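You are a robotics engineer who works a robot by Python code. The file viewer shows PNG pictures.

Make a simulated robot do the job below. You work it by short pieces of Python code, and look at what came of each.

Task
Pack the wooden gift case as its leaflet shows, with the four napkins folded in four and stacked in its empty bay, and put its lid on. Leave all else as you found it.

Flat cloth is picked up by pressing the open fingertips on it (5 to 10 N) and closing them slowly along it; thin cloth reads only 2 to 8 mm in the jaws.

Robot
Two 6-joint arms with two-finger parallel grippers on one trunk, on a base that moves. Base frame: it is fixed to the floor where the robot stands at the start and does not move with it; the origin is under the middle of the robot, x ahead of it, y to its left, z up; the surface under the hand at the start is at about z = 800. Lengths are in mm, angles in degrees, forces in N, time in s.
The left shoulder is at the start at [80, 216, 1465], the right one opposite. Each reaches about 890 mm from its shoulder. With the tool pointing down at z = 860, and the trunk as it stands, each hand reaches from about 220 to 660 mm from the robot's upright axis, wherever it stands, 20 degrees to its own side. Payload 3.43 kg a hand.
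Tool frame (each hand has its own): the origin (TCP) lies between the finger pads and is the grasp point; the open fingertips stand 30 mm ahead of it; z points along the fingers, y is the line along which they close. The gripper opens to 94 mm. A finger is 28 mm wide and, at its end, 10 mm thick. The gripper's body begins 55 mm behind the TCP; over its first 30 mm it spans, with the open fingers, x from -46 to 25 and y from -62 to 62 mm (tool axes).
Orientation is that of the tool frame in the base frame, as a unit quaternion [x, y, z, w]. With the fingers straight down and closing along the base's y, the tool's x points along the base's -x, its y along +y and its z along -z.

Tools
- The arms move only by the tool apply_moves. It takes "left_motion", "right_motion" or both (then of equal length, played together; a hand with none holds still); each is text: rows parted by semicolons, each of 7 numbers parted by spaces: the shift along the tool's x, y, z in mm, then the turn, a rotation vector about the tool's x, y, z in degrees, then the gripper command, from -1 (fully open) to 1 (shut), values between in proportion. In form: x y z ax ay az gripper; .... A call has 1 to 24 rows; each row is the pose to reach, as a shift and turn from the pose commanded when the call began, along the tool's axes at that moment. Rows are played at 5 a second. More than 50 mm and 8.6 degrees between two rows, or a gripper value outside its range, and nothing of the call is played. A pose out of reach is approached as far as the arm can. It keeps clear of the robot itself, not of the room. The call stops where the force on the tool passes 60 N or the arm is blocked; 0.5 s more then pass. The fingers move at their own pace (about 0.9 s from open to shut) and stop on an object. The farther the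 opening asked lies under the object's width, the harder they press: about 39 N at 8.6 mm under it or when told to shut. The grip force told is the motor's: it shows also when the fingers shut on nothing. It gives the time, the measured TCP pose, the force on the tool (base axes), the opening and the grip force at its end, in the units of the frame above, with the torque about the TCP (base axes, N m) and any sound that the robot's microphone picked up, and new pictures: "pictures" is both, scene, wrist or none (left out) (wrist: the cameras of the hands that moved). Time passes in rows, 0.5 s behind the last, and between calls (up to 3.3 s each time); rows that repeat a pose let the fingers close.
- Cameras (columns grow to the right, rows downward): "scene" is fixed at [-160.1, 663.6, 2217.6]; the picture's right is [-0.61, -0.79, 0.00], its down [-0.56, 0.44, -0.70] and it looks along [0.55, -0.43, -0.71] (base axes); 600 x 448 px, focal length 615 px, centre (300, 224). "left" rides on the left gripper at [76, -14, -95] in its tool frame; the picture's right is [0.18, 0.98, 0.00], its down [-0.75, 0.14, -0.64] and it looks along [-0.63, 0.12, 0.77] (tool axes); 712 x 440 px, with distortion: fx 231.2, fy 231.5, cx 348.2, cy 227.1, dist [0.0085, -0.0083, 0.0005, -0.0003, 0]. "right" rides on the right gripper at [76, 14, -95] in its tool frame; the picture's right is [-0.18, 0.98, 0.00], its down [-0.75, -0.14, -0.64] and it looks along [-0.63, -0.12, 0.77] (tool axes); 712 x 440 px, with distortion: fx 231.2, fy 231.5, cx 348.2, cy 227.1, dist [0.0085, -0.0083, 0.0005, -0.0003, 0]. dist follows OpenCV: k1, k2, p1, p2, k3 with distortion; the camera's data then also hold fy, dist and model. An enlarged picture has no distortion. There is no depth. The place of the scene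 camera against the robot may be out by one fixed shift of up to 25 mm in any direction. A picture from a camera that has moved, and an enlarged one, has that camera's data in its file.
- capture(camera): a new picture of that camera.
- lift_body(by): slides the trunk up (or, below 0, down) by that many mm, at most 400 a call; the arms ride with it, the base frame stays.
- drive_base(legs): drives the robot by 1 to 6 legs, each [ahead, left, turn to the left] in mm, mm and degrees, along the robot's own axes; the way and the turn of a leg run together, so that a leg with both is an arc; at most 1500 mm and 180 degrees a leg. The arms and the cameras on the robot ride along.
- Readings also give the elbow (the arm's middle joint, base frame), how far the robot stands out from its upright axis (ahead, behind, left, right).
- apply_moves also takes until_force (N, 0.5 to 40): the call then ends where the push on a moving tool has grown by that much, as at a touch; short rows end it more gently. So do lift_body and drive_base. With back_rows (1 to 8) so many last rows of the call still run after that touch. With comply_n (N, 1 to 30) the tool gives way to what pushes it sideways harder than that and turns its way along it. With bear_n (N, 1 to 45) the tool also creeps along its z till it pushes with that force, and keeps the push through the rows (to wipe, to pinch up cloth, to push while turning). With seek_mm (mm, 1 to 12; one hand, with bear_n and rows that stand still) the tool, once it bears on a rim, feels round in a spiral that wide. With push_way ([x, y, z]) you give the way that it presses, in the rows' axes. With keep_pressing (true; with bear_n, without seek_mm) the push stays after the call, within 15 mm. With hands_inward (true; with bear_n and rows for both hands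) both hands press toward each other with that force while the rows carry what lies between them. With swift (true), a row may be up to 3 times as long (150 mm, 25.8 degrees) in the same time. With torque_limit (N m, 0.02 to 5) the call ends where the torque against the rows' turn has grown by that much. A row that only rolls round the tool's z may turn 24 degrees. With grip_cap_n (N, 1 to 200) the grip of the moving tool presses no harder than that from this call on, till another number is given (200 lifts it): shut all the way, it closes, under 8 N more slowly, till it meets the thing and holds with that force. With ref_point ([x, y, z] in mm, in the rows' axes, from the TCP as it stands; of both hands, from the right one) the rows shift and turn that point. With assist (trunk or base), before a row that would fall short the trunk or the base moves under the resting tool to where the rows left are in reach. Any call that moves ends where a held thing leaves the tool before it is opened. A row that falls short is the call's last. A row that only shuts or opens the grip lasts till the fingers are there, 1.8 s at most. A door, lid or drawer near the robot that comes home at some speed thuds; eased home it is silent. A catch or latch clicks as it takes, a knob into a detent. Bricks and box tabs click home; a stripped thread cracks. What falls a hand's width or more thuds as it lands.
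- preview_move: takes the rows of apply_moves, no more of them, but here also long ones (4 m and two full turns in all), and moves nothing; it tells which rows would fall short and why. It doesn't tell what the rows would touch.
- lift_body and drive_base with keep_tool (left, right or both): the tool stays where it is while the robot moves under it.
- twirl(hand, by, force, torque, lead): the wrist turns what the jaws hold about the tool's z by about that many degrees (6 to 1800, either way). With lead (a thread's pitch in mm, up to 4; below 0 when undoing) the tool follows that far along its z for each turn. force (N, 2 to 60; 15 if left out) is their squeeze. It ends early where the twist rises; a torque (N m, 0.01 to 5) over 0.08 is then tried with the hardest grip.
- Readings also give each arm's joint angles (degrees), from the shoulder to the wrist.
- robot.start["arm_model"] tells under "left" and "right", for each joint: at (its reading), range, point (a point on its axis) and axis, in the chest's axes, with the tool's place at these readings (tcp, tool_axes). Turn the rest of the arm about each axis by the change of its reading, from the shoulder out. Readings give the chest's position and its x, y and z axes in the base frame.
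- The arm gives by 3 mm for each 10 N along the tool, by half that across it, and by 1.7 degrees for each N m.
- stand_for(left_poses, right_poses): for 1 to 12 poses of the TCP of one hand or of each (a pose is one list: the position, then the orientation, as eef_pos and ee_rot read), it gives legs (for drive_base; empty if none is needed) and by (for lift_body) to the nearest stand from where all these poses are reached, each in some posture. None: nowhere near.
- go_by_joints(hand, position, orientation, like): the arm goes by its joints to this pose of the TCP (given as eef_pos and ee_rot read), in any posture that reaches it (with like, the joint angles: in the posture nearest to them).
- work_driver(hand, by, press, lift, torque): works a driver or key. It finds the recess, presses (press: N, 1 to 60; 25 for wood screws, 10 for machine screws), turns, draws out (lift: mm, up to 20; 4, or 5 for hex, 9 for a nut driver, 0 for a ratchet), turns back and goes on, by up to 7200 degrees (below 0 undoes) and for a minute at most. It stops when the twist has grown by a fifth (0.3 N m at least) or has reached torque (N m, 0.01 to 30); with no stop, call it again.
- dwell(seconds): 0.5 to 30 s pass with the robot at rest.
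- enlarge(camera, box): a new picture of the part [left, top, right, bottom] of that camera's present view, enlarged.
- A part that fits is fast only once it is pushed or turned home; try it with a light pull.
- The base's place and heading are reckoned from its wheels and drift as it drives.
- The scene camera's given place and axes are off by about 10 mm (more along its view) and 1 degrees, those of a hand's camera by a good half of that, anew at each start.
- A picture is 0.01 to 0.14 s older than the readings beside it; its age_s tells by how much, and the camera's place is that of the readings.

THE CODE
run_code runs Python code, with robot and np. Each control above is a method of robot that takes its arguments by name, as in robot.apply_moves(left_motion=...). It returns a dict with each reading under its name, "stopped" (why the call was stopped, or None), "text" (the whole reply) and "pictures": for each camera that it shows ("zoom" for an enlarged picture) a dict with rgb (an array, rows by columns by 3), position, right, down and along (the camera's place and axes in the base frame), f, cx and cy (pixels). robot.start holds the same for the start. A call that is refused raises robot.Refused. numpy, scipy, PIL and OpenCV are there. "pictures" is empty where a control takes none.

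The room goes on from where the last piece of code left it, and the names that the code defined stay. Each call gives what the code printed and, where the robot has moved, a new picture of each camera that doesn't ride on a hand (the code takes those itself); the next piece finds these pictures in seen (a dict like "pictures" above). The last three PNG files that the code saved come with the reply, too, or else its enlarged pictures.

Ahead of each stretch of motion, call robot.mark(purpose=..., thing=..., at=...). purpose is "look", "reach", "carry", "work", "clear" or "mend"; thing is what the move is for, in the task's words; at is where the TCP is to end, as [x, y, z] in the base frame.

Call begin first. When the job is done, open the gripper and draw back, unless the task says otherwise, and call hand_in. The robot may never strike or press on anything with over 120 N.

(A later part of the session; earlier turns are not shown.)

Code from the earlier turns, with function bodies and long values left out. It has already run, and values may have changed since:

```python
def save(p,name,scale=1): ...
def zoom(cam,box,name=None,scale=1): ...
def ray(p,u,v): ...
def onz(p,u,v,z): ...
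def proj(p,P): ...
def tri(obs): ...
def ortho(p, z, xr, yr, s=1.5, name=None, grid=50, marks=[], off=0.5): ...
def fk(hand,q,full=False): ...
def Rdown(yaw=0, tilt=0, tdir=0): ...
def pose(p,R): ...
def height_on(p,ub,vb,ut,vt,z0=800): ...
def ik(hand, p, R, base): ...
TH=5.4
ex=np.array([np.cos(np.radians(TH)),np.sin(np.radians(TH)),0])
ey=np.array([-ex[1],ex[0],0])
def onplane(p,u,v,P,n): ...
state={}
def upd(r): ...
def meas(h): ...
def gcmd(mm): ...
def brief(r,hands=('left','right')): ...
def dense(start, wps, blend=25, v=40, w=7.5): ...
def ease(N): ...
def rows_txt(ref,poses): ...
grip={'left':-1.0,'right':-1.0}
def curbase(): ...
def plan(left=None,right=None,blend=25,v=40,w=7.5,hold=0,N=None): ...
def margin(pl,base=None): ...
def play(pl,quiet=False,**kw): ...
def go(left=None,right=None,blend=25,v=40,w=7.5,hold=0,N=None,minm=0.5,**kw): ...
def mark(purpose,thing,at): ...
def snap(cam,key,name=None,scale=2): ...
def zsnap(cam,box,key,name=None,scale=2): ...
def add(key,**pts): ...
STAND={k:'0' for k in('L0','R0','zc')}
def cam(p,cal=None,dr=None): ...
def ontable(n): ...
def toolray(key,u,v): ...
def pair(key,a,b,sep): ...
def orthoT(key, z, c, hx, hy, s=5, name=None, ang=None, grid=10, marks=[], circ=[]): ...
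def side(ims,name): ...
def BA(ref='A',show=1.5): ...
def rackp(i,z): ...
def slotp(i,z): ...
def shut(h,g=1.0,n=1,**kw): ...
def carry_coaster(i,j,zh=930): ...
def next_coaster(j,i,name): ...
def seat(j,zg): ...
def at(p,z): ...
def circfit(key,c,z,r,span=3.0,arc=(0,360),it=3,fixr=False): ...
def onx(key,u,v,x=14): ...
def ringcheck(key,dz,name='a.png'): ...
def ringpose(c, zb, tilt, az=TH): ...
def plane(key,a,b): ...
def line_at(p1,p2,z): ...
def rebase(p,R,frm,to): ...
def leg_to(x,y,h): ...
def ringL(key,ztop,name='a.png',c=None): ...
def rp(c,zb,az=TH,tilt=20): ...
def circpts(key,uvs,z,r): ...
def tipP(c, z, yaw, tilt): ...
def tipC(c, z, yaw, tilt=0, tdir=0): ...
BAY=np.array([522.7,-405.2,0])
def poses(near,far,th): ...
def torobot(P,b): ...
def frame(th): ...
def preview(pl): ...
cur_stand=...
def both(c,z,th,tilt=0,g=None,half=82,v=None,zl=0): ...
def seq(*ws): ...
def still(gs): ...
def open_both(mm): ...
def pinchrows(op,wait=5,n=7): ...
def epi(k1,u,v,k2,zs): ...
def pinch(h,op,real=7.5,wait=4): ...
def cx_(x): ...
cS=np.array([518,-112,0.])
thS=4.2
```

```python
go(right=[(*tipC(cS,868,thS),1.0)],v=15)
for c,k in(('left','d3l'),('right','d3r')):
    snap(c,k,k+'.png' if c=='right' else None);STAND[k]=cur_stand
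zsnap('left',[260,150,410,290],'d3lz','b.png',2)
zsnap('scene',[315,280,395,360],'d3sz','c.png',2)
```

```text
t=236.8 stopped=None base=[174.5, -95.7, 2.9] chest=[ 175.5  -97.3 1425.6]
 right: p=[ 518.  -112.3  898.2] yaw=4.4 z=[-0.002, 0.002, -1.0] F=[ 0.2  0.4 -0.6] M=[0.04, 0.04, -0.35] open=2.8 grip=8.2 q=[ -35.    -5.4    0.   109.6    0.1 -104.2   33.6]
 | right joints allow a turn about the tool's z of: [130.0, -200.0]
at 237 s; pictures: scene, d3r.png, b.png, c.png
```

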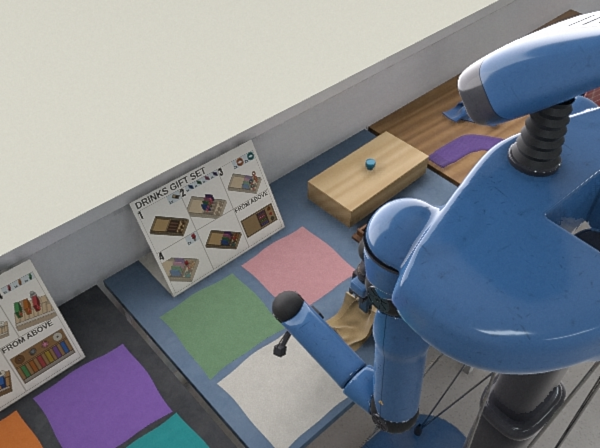

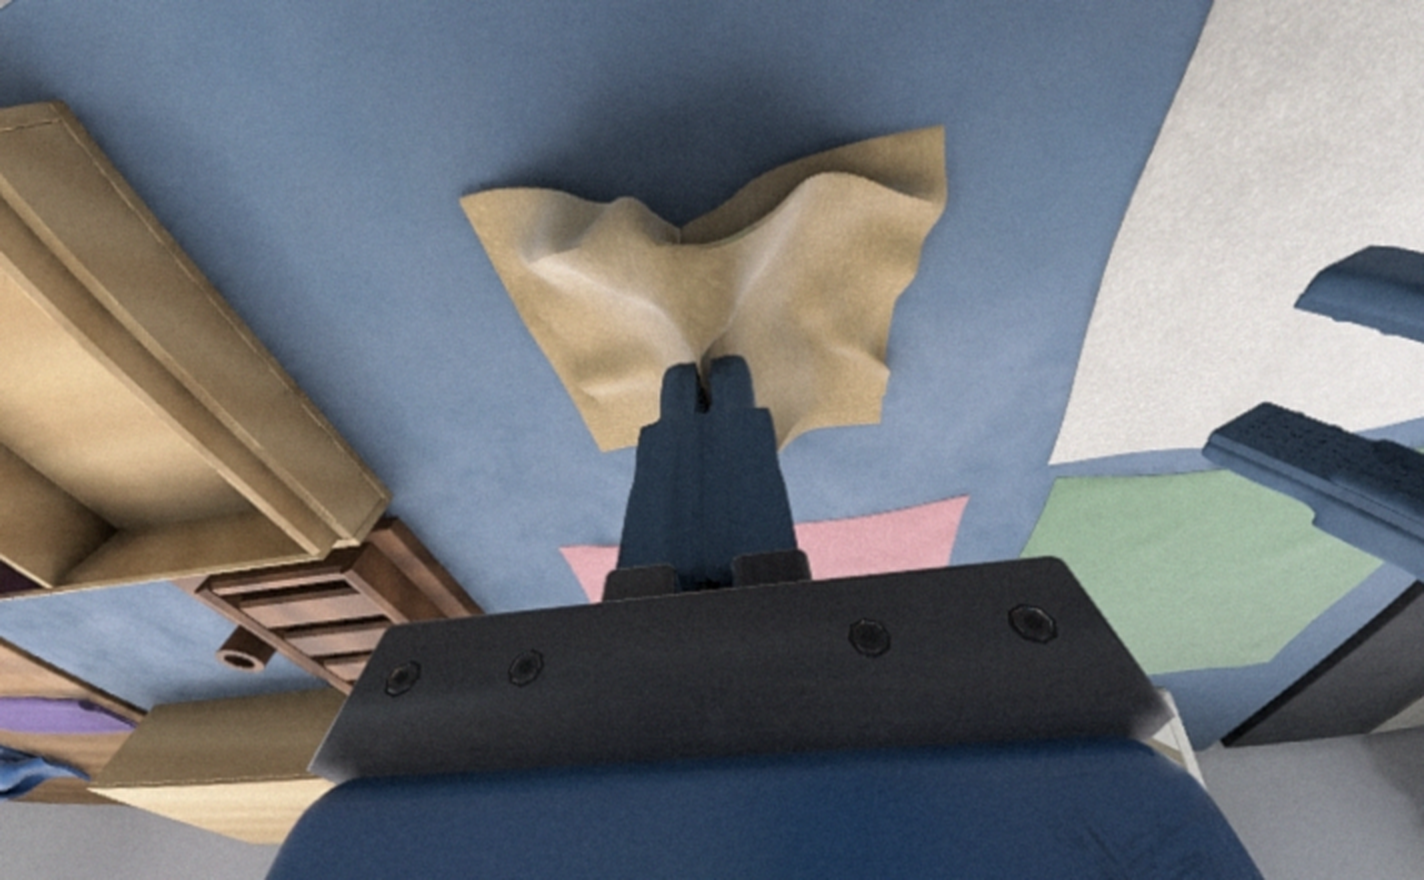

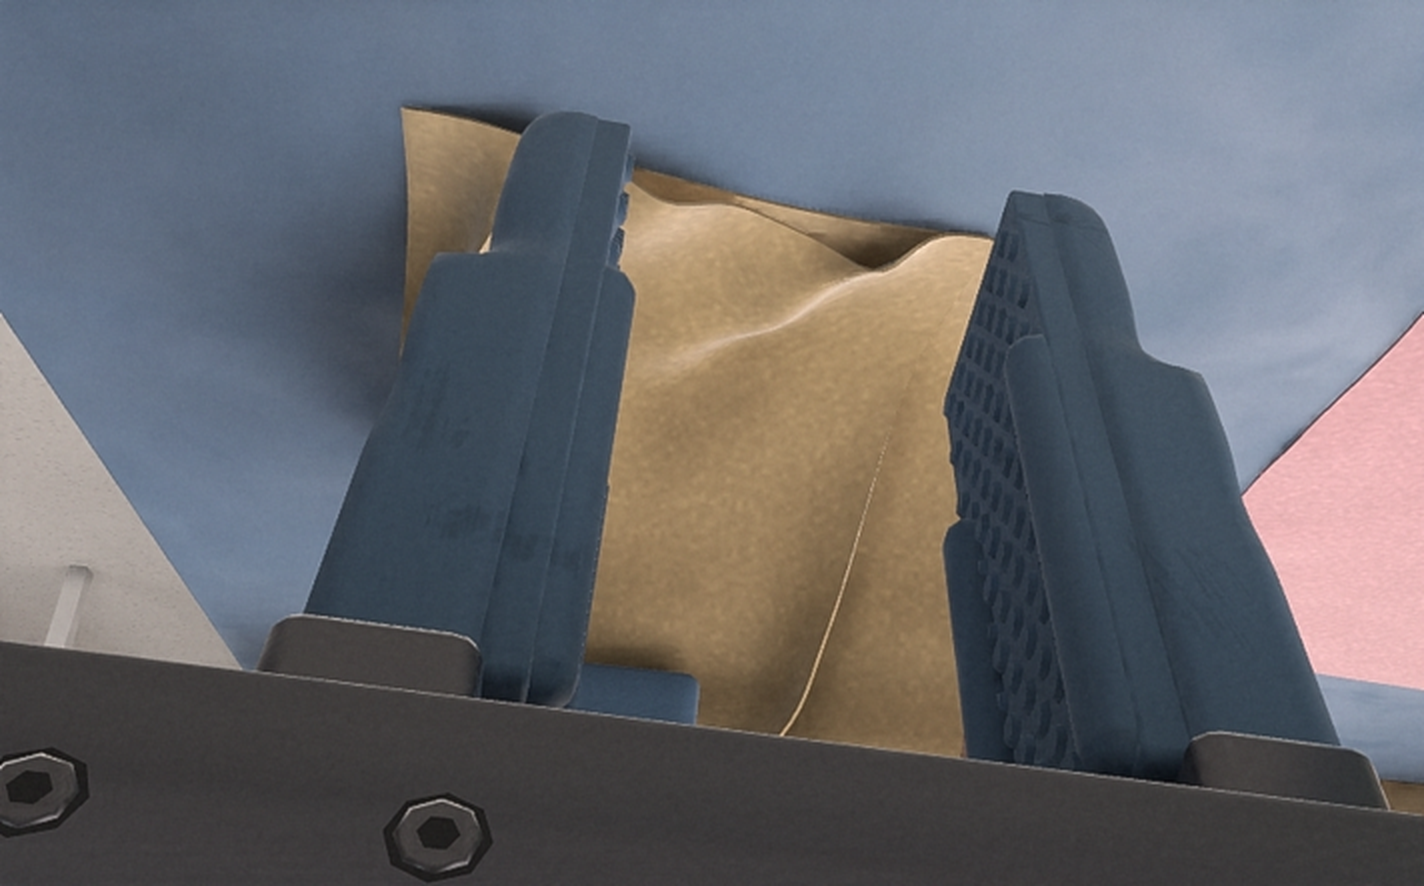

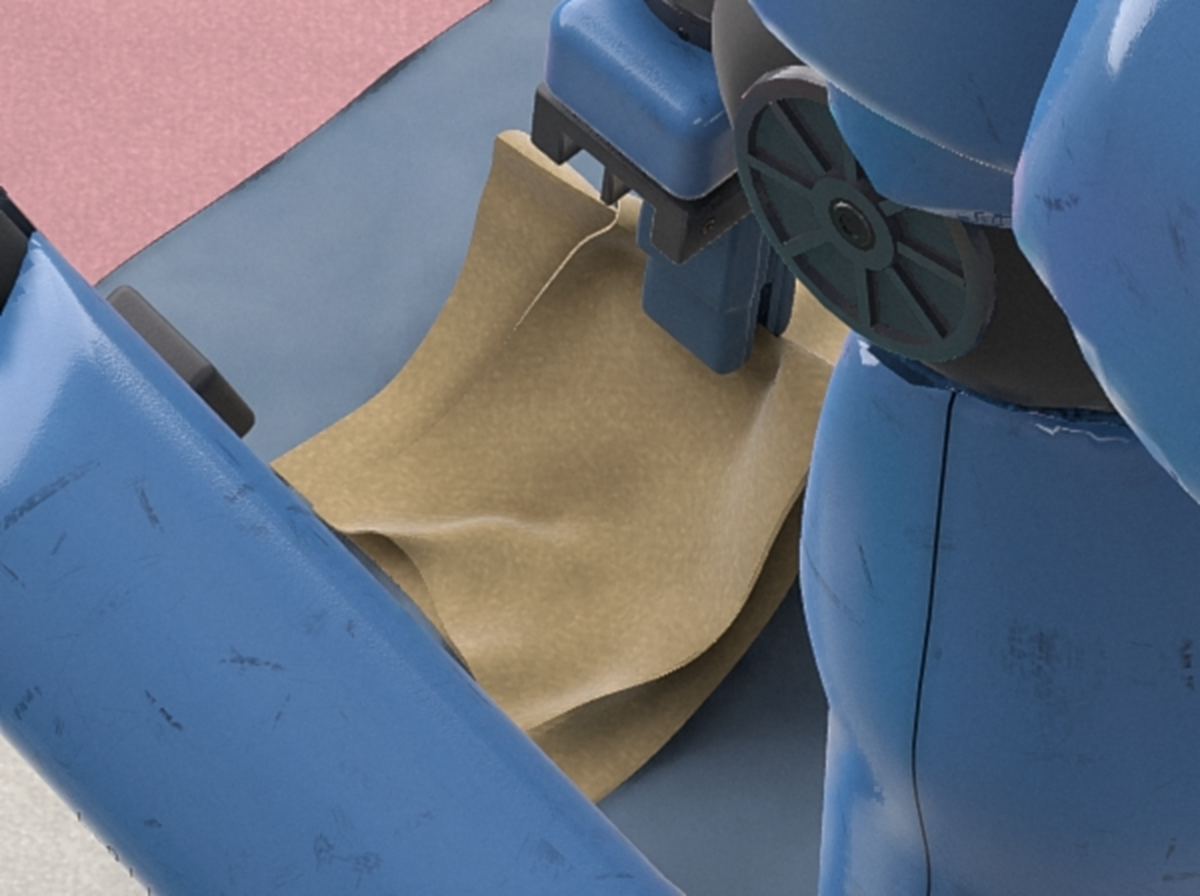

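```python
def bayp(u,v): return np.array([BAY[0],BAY[1],0.])+u*ex+v*ey
Rr=[(*tipC(cS+[0,-5,0],928,thS,5,-10),1.0),(*tipC(bayp(-3,165),926,TH,4,-10),1.0)]
pl=plan(right=Rr,blend=25,v=28);print(len(pl['right']),margin(pl))
R2=[tipC(bayp(-3,60),895,TH),tipC(bayp(-3,0),850,TH),tipC(bayp(-3,-50),818,TH)]
print([ik('right',*w,curbase())[1] for w in R2])
if preview(pl):
    mark('carry','tan napkin',Rr[-1][0])
    play(pl)
    for c,k in(('left','d4l'),('right','d4r')):
        snap(c,k,k+'.png' if c=='right' else None);STAND[k]=cur_stand
    zsnap('left',[270,180,410,290],'d4lz','b.png',2)
```

```text
8 {'right': 3.6}
[np.float64(6.96249423429191), np.float64(14.688059849615428), np.float64(19.99375149016069)]
preview: every row is in reach
t=238.9 stopped=None base=[174.5, -95.7, 2.9] chest=[ 175.4  -97.5 1425.6]
 right: p=[ 501.4 -240.3  956.1] yaw=4.8 z=[0.071, -0.015, -0.997] F=[0.4 1.1 0.5] M=[-0.16, 0.49, -0.26] open=2.8 grip=8.9 q=[ -15.1  -17.6    0.   130.9   -2.2 -109.6   12.3]
 | right joints allow a turn about the tool's z of: [160.0, -180.0]
at 239 s; pictures: scene, d4r.png, b.png
```

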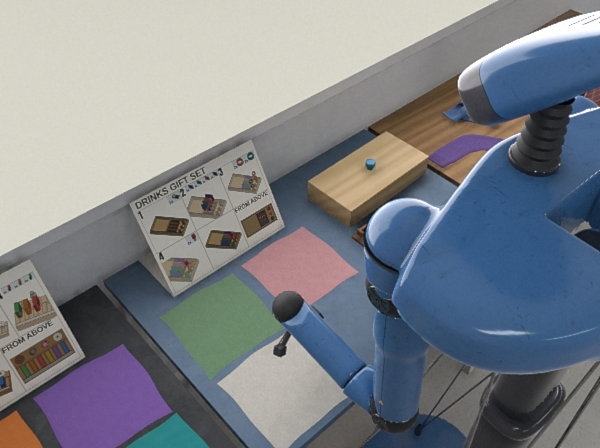

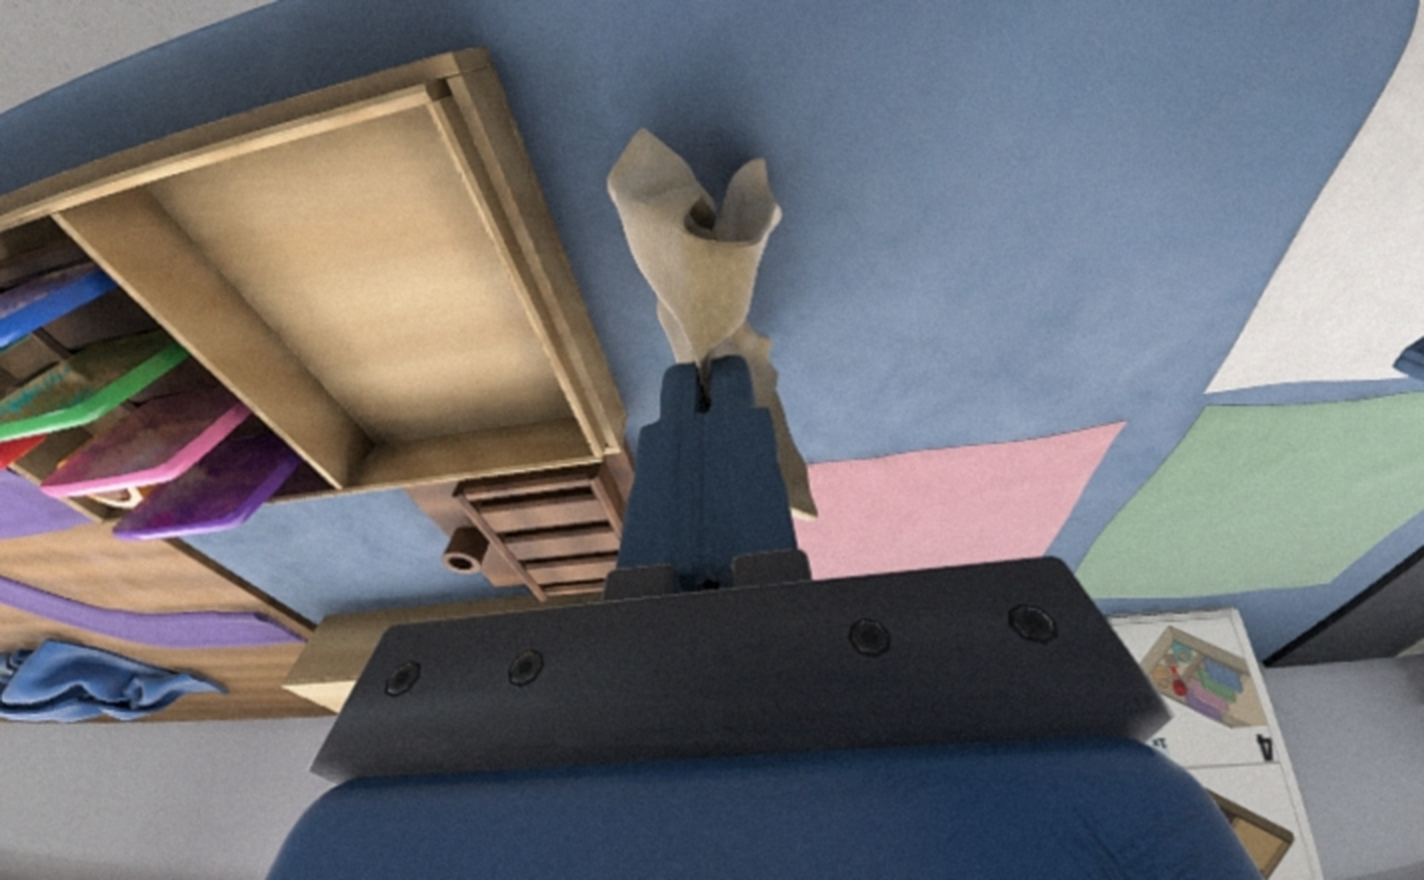

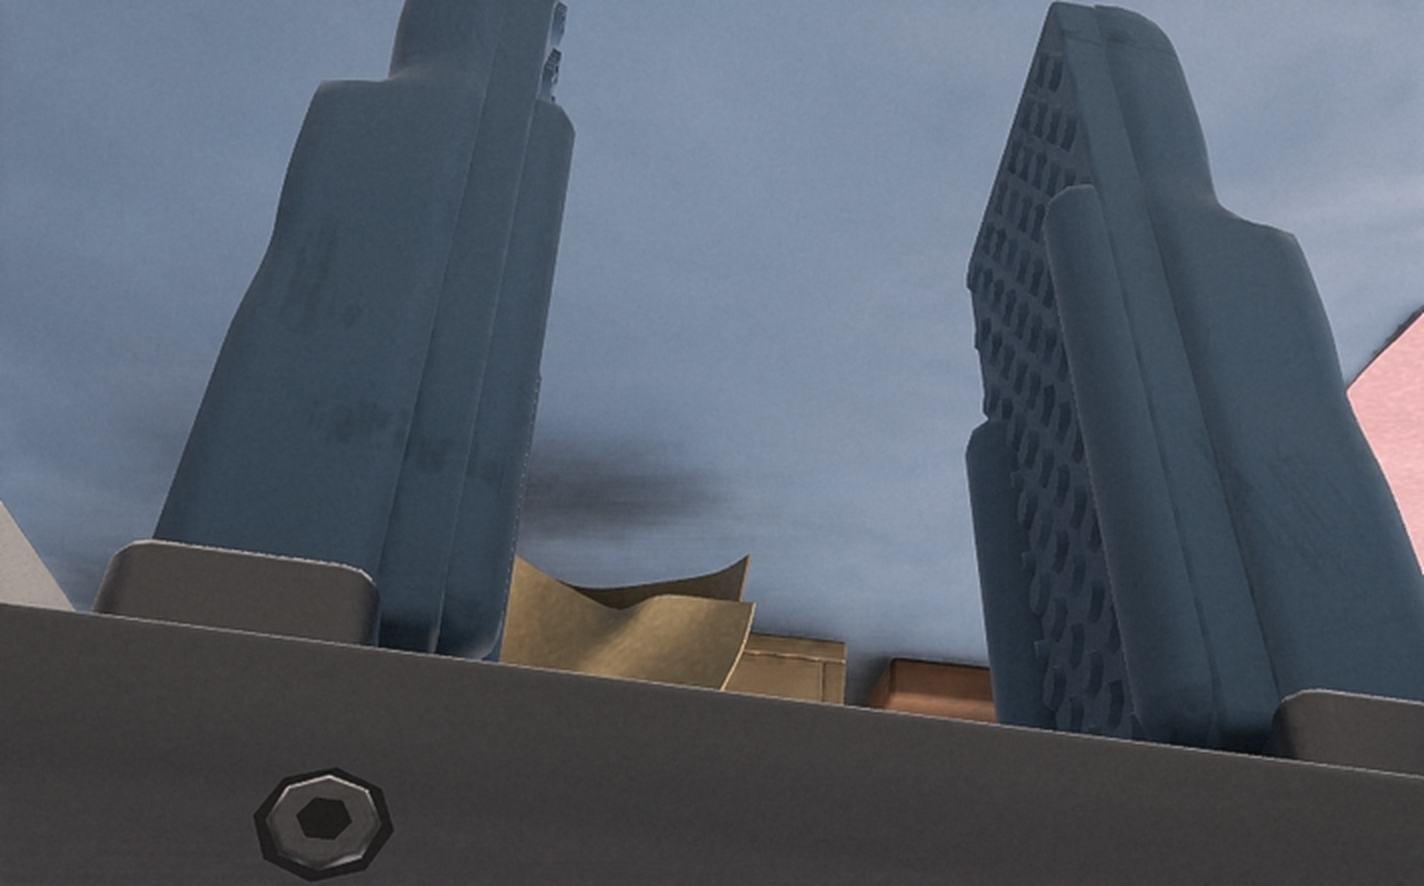

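```python
Rr=[(*tipC(bayp(-3,70),900,TH),1.0),(*tipC(bayp(-3,5),856,TH),1.0),(*tipC(bayp(-3,-48),822,TH),1.0,16)]
pl=plan(right=Rr,blend=25,v=24);print(len(pl['right']),margin(pl))
if preview(pl):
    mark('carry','tan napkin',Rr[-1][0])
    play(pl)
    snap('right','d5r','d5r.png');STAND['d5r']=cur_stand
    zsnap('right',[270,90,560,300],'d5rz','a.png',2);STAND['d5rz']=cur_stand
    orthoT('d5r',808,BAY,110,130,3.5,'o.png',TH,20)
```

```text
13 {'right': 5.6}
preview: every row is in reach
t=242.3 stopped=None base=[174.5, -95.7, 2.9] chest=[ 175.5  -97.5 1425.6]
 right: p=[ 525.1 -453.   851.7] yaw=5.8 z=[-0.0, 0.002, -1.0] F=[ 0.4 -0.6  0.2] M=[-0.02, 0.28, -0.2] open=2.8 grip=8.8 q=[ 31.9  -9.4   0.  105.2   0.  -95.8 -34.9]
 | right joints allow a turn about the tool's z of: [200.0, -130.0]
at 242 s; pictures: scene, d5r.png, a.png, o.png
```

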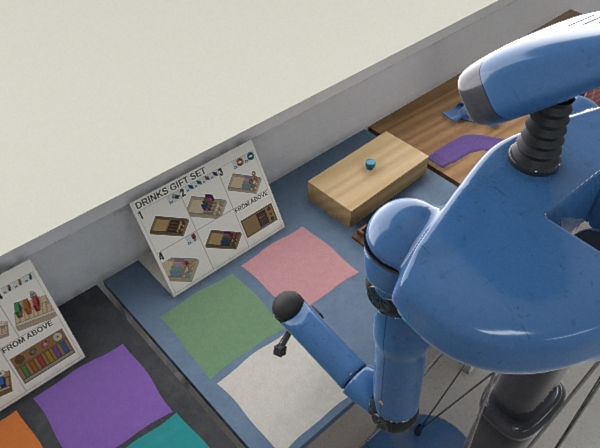

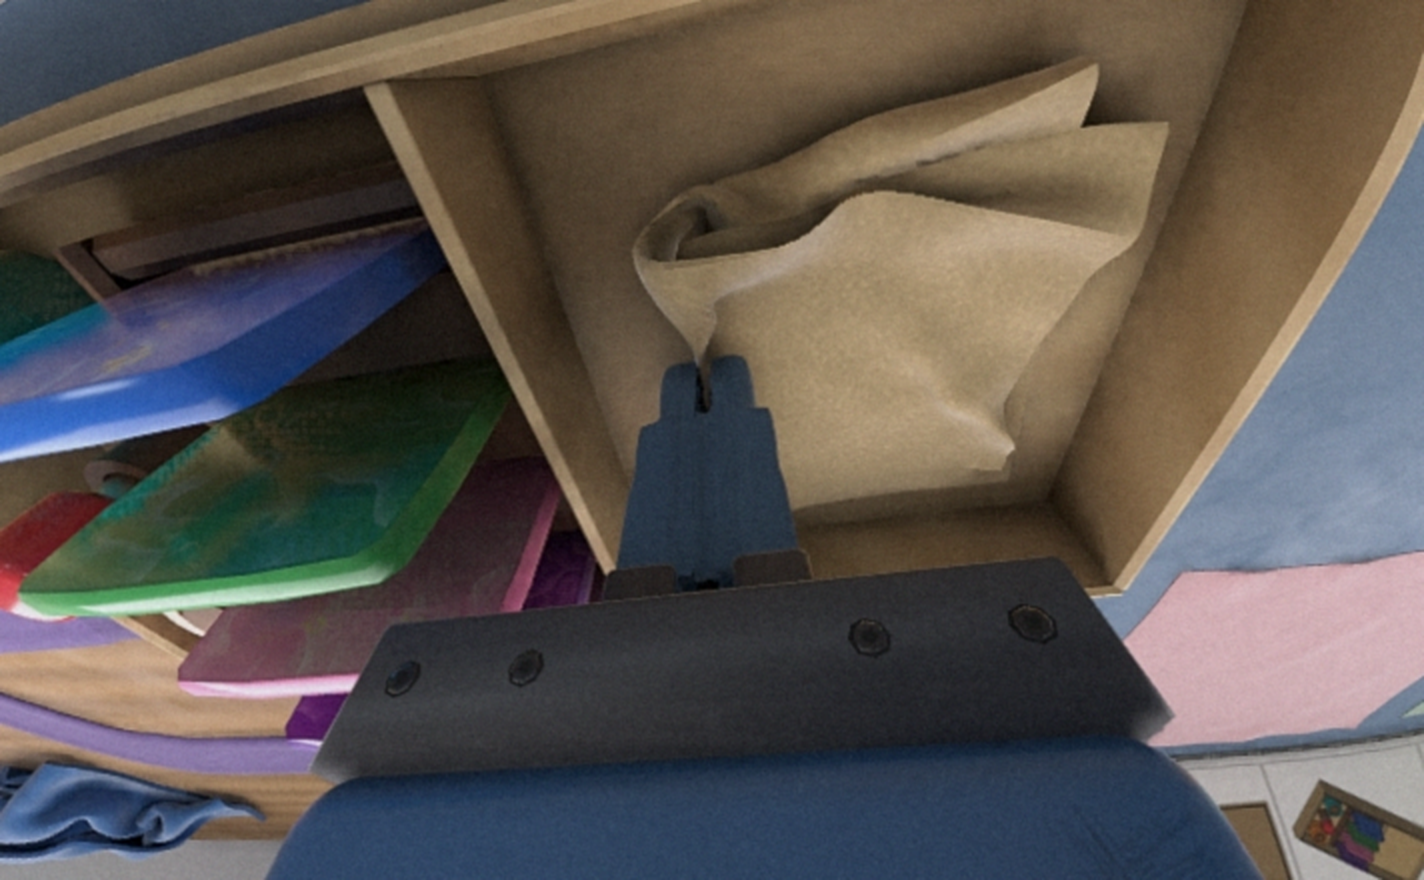

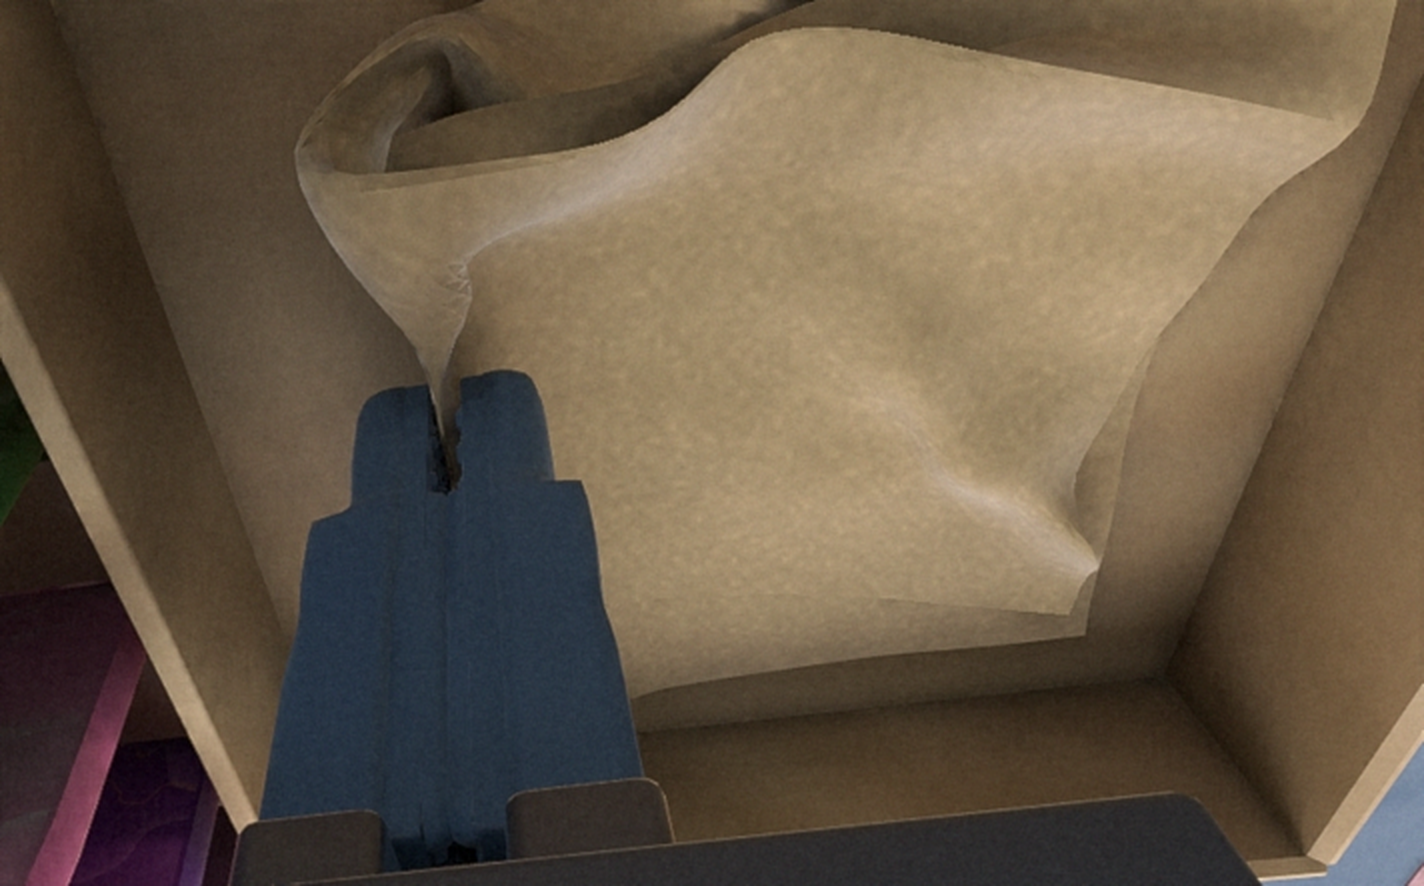

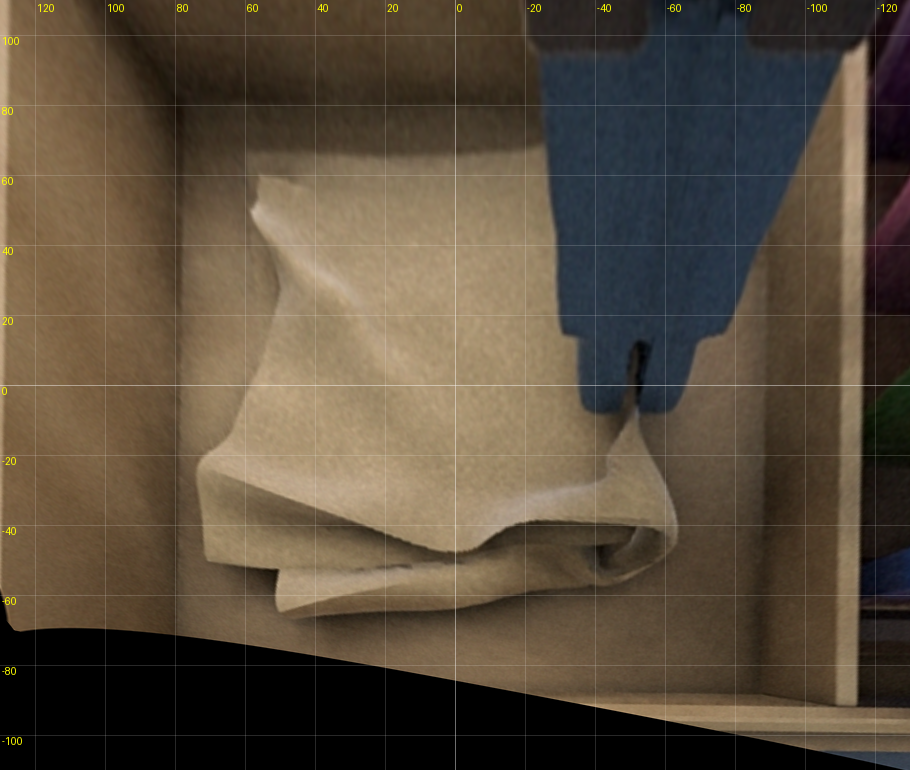

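```python
mark('clear','tan napkin',tipC(bayp(-3,-20),900,TH)[0])
pl={'right':[(*tipC(bayp(-3,-50),819,TH),gcmd(16)),(*tipC(bayp(-3,-51),819,TH),gcmd(16)),(*tipC(bayp(-3,-54),823,TH),gcmd(16)),(*tipC(bayp(-3,-56),833,TH),gcmd(16)),(*tipC(bayp(-3,-56),852,TH),gcmd(16)),(*tipC(bayp(-3,-46),878,TH),gcmd(22)),(*tipC(bayp(-3,-25),898,TH),gcmd(32)),(*tipC(bayp(-3,-5),904,TH),gcmd(42))]}
print(margin(pl));play(pl)
snap('right','d6r','d6r.png');STAND['d6r']=cur_stand
zsnap('right',[230,70,460,260],'d6rz','a.png',2);STAND['d6rz']=cur_stand
orthoT('d6rz',810,BAY,110,130,3.5,'o.png',TH,20)
```

```text
{'right': 4.7}
t=244.5 stopped=None base=[174.5, -95.7, 2.9] chest=[ 175.6  -97.5 1425.6]
 right: p=[ 520.2 -410.1  934.5] yaw=5.3 z=[0.002, -0.004, -1.0] F=[-0.7  0.4 -0.9] M=[-0.04, -0.22, -0.26] open=41.9 grip=0.1 q=[  24.5  -11.7    0.   122.2   -0.1 -110.3  -27. ]
 | right joints allow a turn about the tool's z of: [200.0, -140.0]
at 244 s; pictures: scene, d6r.png, a.png, o.png
```

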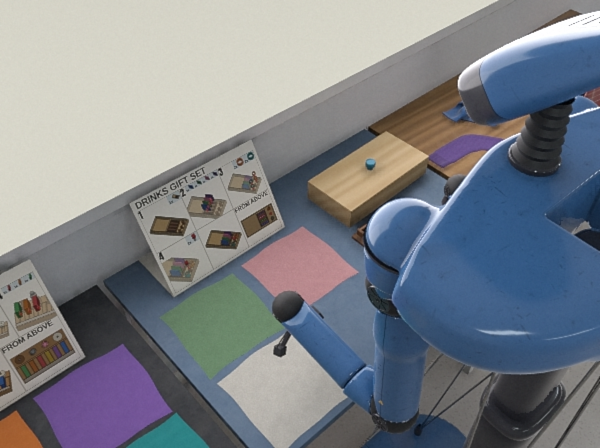

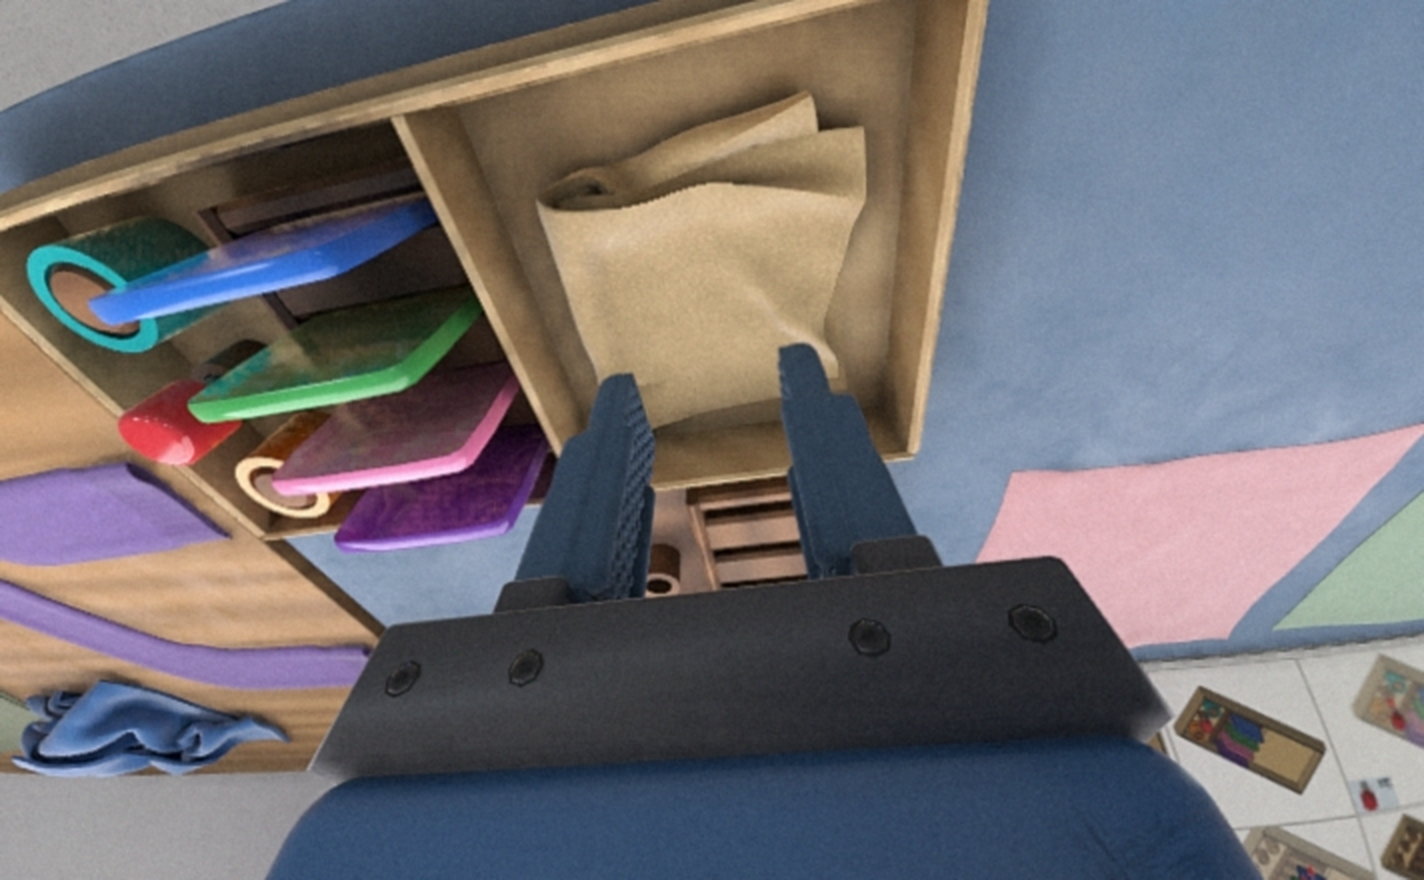

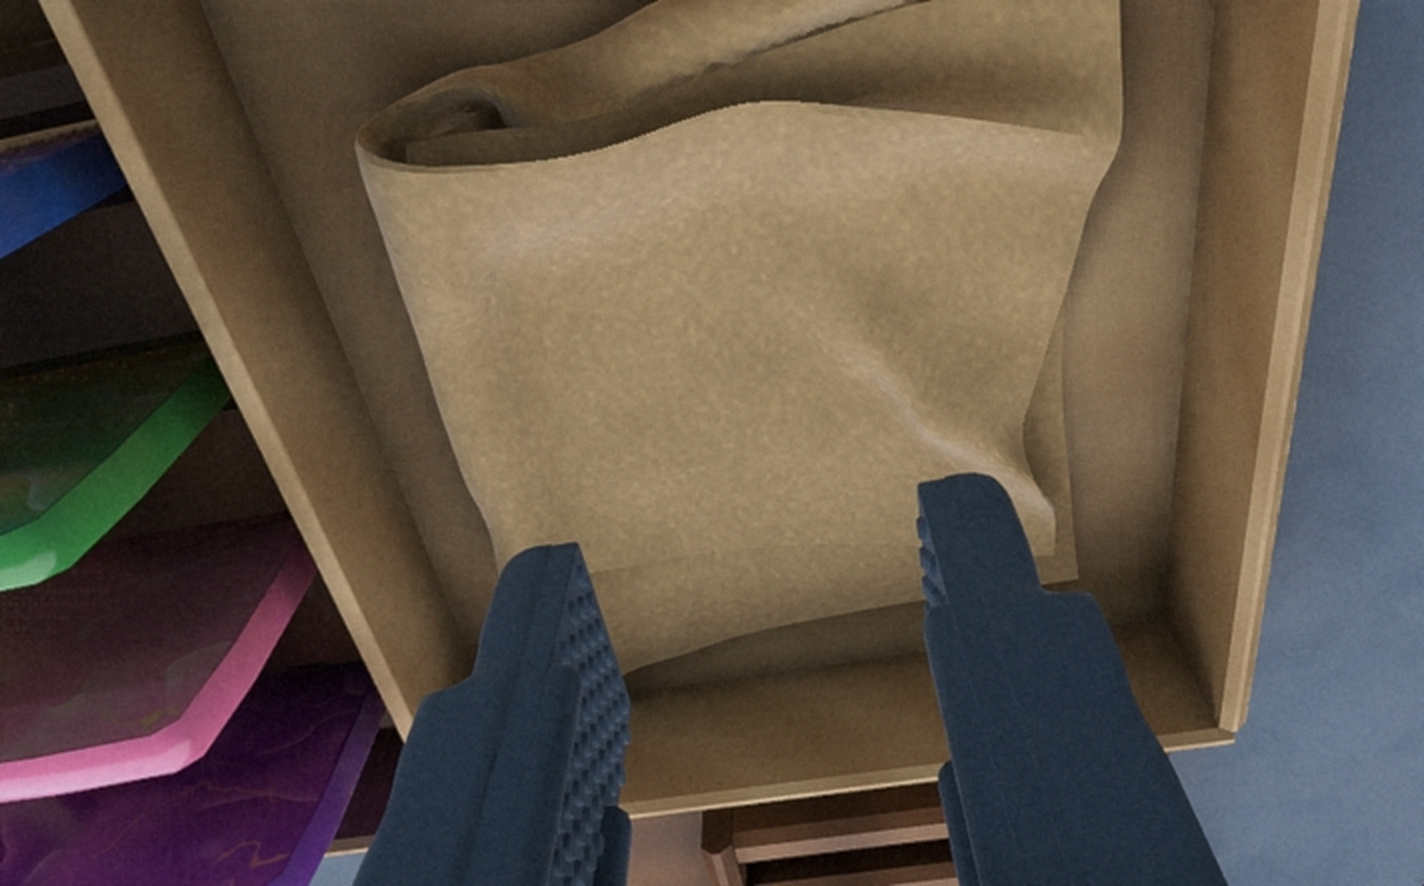

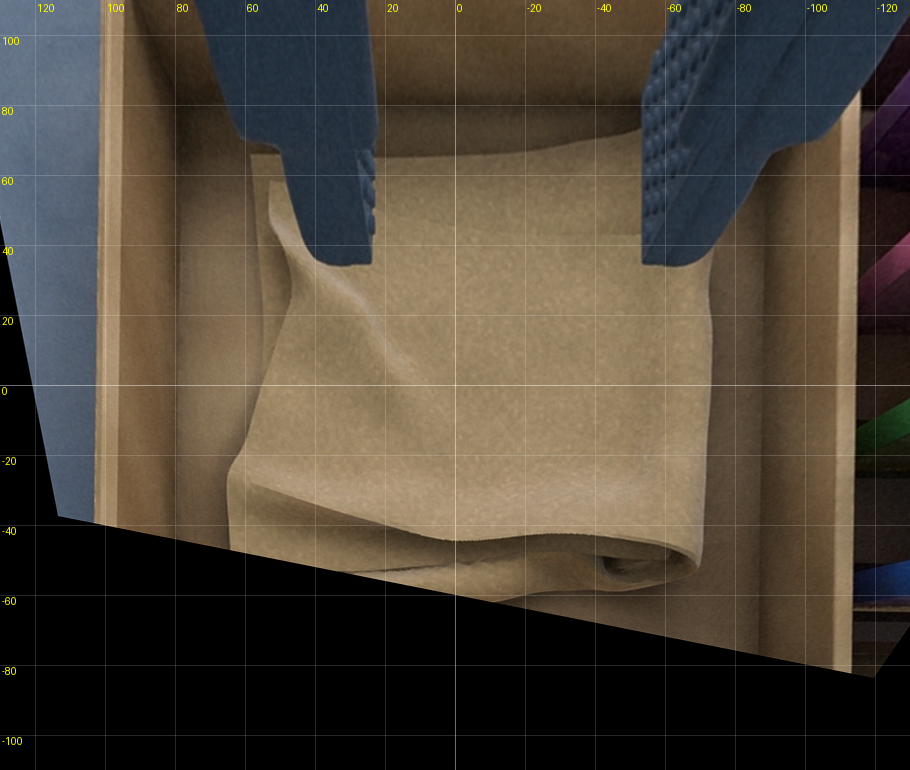

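```python
cP=np.array([778,-90,0.]);thP=4.8
b1=both(cP-[25,0,0],868,thP,6,gcmd(42));b2=both(cP,838,thP,0,gcmd(42))
W=seq(b1,b2)
W['right'].insert(0,(*tipC([610,-300,0],900,45,6,0),gcmd(42)))
pl=plan(**W,blend=40,v=42,w=8);print(len(pl['right']),margin(pl))
for z in(800,918): print([round(ik(h,*w[:2],curbase())[1],1) for h,w in both(cP,z,thP,0).items()])
if preview(pl):
    mark('reach','pink napkin',b2['right'][0])
    play(pl)
    for c,k in(('left','p1l'),('right','p1r')):
        snap(c,k);STAND[k]=cur_stand
    side([orthoT('p1l',801,cP,150,150,2.4,None,thP,25),orthoT('p1r',801,cP,150,150,2.4,None,thP,25)],'o.png')
```

```text
14 {'left': 12.3, 'right': 5.4}
[np.float64(5.1), np.float64(6.8)]
[np.float64(15.7), np.float64(14.9)]
preview: every row is in reach
t=248.3 stopped=None base=[174.6, -95.7, 2.9] chest=[ 176.3  -97.3 1425.6]
 left: p=[772.1  -7.  867.5] yaw=-85.2 z=[0.003, 0.0, -1.0] F=[-1.3  4.2  6.2] M=[-1.09, -0.58, -0.12] open=40.5 grip=0.0 q=[-16.6  33.3   0.   50.8  -0.1 -83.8 -71.4]
 right: p=[ 785.3 -171.8  867.1] yaw=94.9 z=[-0.003, 0.003, -1.0] F=[-0.3 -0.5 -1.5] M=[0.0, 0.07, 0.11] open=41.9 grip=0.0 q=[-11.9  32.1   0.   52.6   0.3 -84.9 -80.2]
 | left joints allow a turn about the tool's z of: [100.0, -240.0] | right joints allow a turn about the tool's z of: [250.0, -90.0]
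at 248 s; pictures: scene, o.png
```

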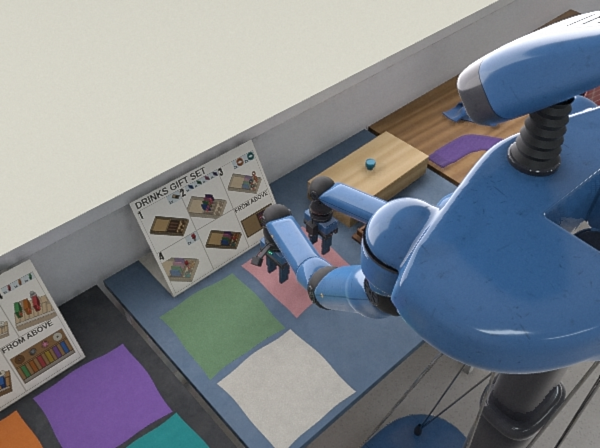

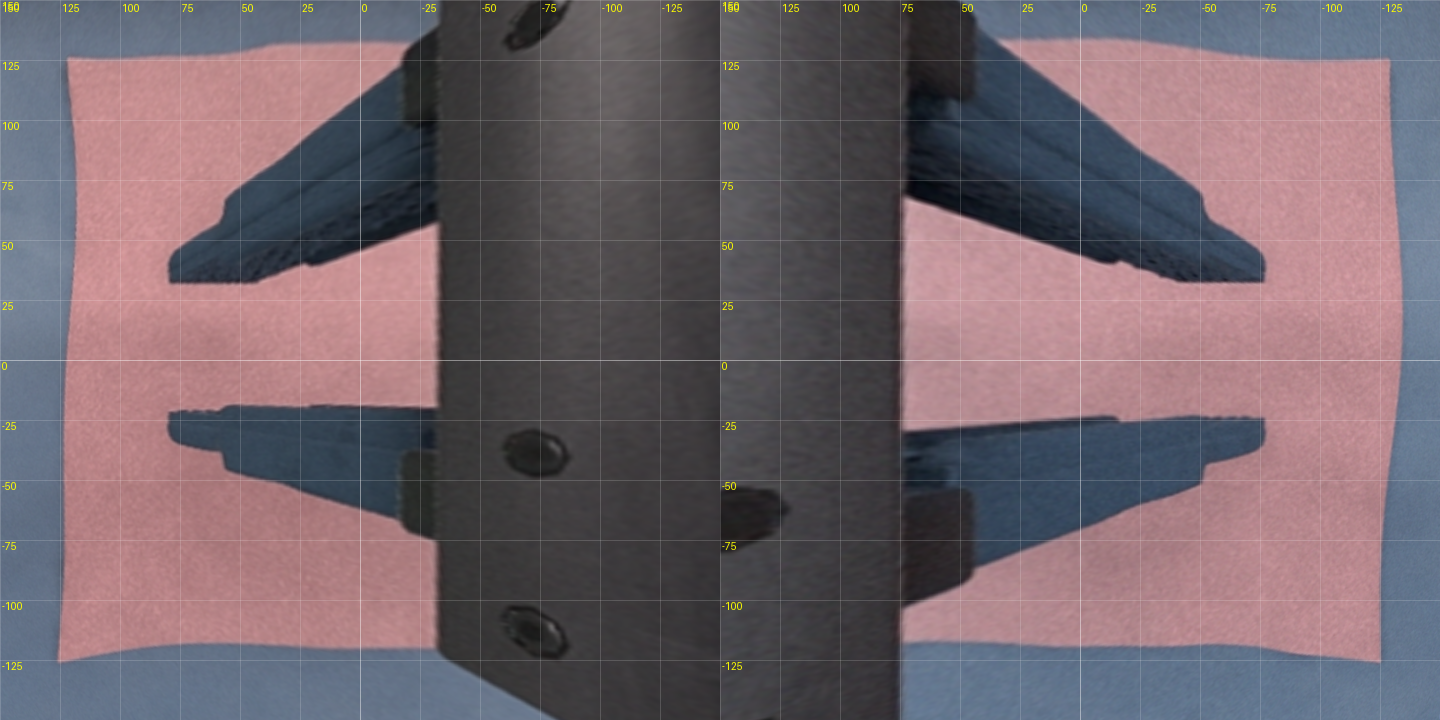

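```python
e1,e2=frame(thP);cP=cP+2.5*e1-2*e2
f0={h:state[h+'_force'][2] for h in('left','right')}
W=seq(both(cP,808,thP,0,gcmd(42)),both(cP,798.8,thP,0,gcmd(42),v=5))
mark('work','pink napkin',W['right'][-1][0])
r=go(**W,blend=2,v=20,hold=1)
print({h:round(state[h+'_force'][2]-f0[h],1) for h in f0})
```

```text
t=249.6 stopped=None base=[174.5, -95.7, 2.9] chest=[ 174.6  -97.5 1425.7]
 left: p=[772.9  -9.6 831.1] yaw=-85.2 z=[0.006, 0.0, -1.0] F=[-2.9  4.7  8.4] M=[-1.1, -0.6, -0.01] open=40.5 grip=0.0 q=[-16.8  37.4   0.   36.3  -0.1 -73.5 -71.2]
 right: p=[ 787.5 -173.3  831.1] yaw=94.9 z=[0.001, -0.001, -1.0] F=[ 0.  -0.9  2. ] M=[0.09, 0.1, 0.15] open=41.9 grip=0.7 q=[-11.8  35.7   0.   39.5  -0.1 -75.1 -80.3]
 | left joints allow a turn about the tool's z of: [100.0, -240.0] | right joints allow a turn about the tool's z of: [250.0, -90.0]
{'left': 2.2, 'right': 3.5}
at 250 s; pictures: scene
```

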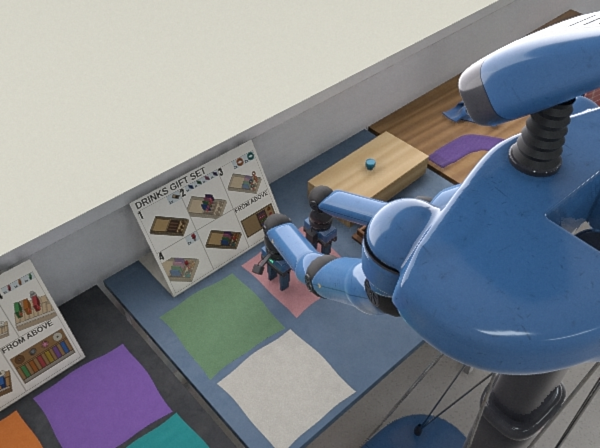

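```python
def pinch2(op,dz=(1.3,1.3),n=7):
    gs=[gcmd(op)]+[gcmd(x) for x in np.linspace(op,8,n+1)[1:]]+[1,1]
    t=lambda d:'; '.join(f'0 0 {d-0.6+0.12*min(i,n+1):.2f} 0 0 0 {g:.3f}' for i,g in enumerate(gs))
    r=upd(robot.apply_moves(left_motion=t(dz[0]+.3),right_motion=t(dz[1]+.3)));grip.update(left=1.0,right=1.0);brief(r,['left','right']);return r
pinch2(42,(1.5,1.2))
for c,k in(('left','p2l'),('right','p2r')):
    snap(c,k,k+'.png');STAND[k]=cur_stand
side([orthoT('p2l',801,cP,150,150,2.4,None,thP,25),orthoT('p2r',801,cP,150,150,2.4,None,thP,25)],'o.png')
```

```text
t=255.1 stopped=None base=[174.5, -95.7, 2.9] chest=[ 174.1  -97.1 1425.6]
 left: p=[774. -10. 831.] yaw=-85.2 z=[0.006, 0.0, -1.0] F=[-1.9  4.9 11.6] M=[-0.83, -0.62, -0.01] open=1.8 grip=38.7 q=[-16.9  38.    0.   35.1  -0.1 -73.  -71.1]
 right: p=[ 787.9 -173.3  831.1] yaw=94.8 z=[0.001, 0.001, -1.0] F=[-0.2  0.9  3.7] M=[-0.06, 0.01, 0.01] open=1.8 grip=24.6 q=[-11.7  36.    0.   38.9   0.1 -74.8 -80.3]
 | left joints allow a turn about the tool's z of: [100.0, -240.0] | right joints allow a turn about the tool's z of: [250.0, -90.0]
at 255 s; pictures: scene, p2l.png, p2r.png, o.png
```

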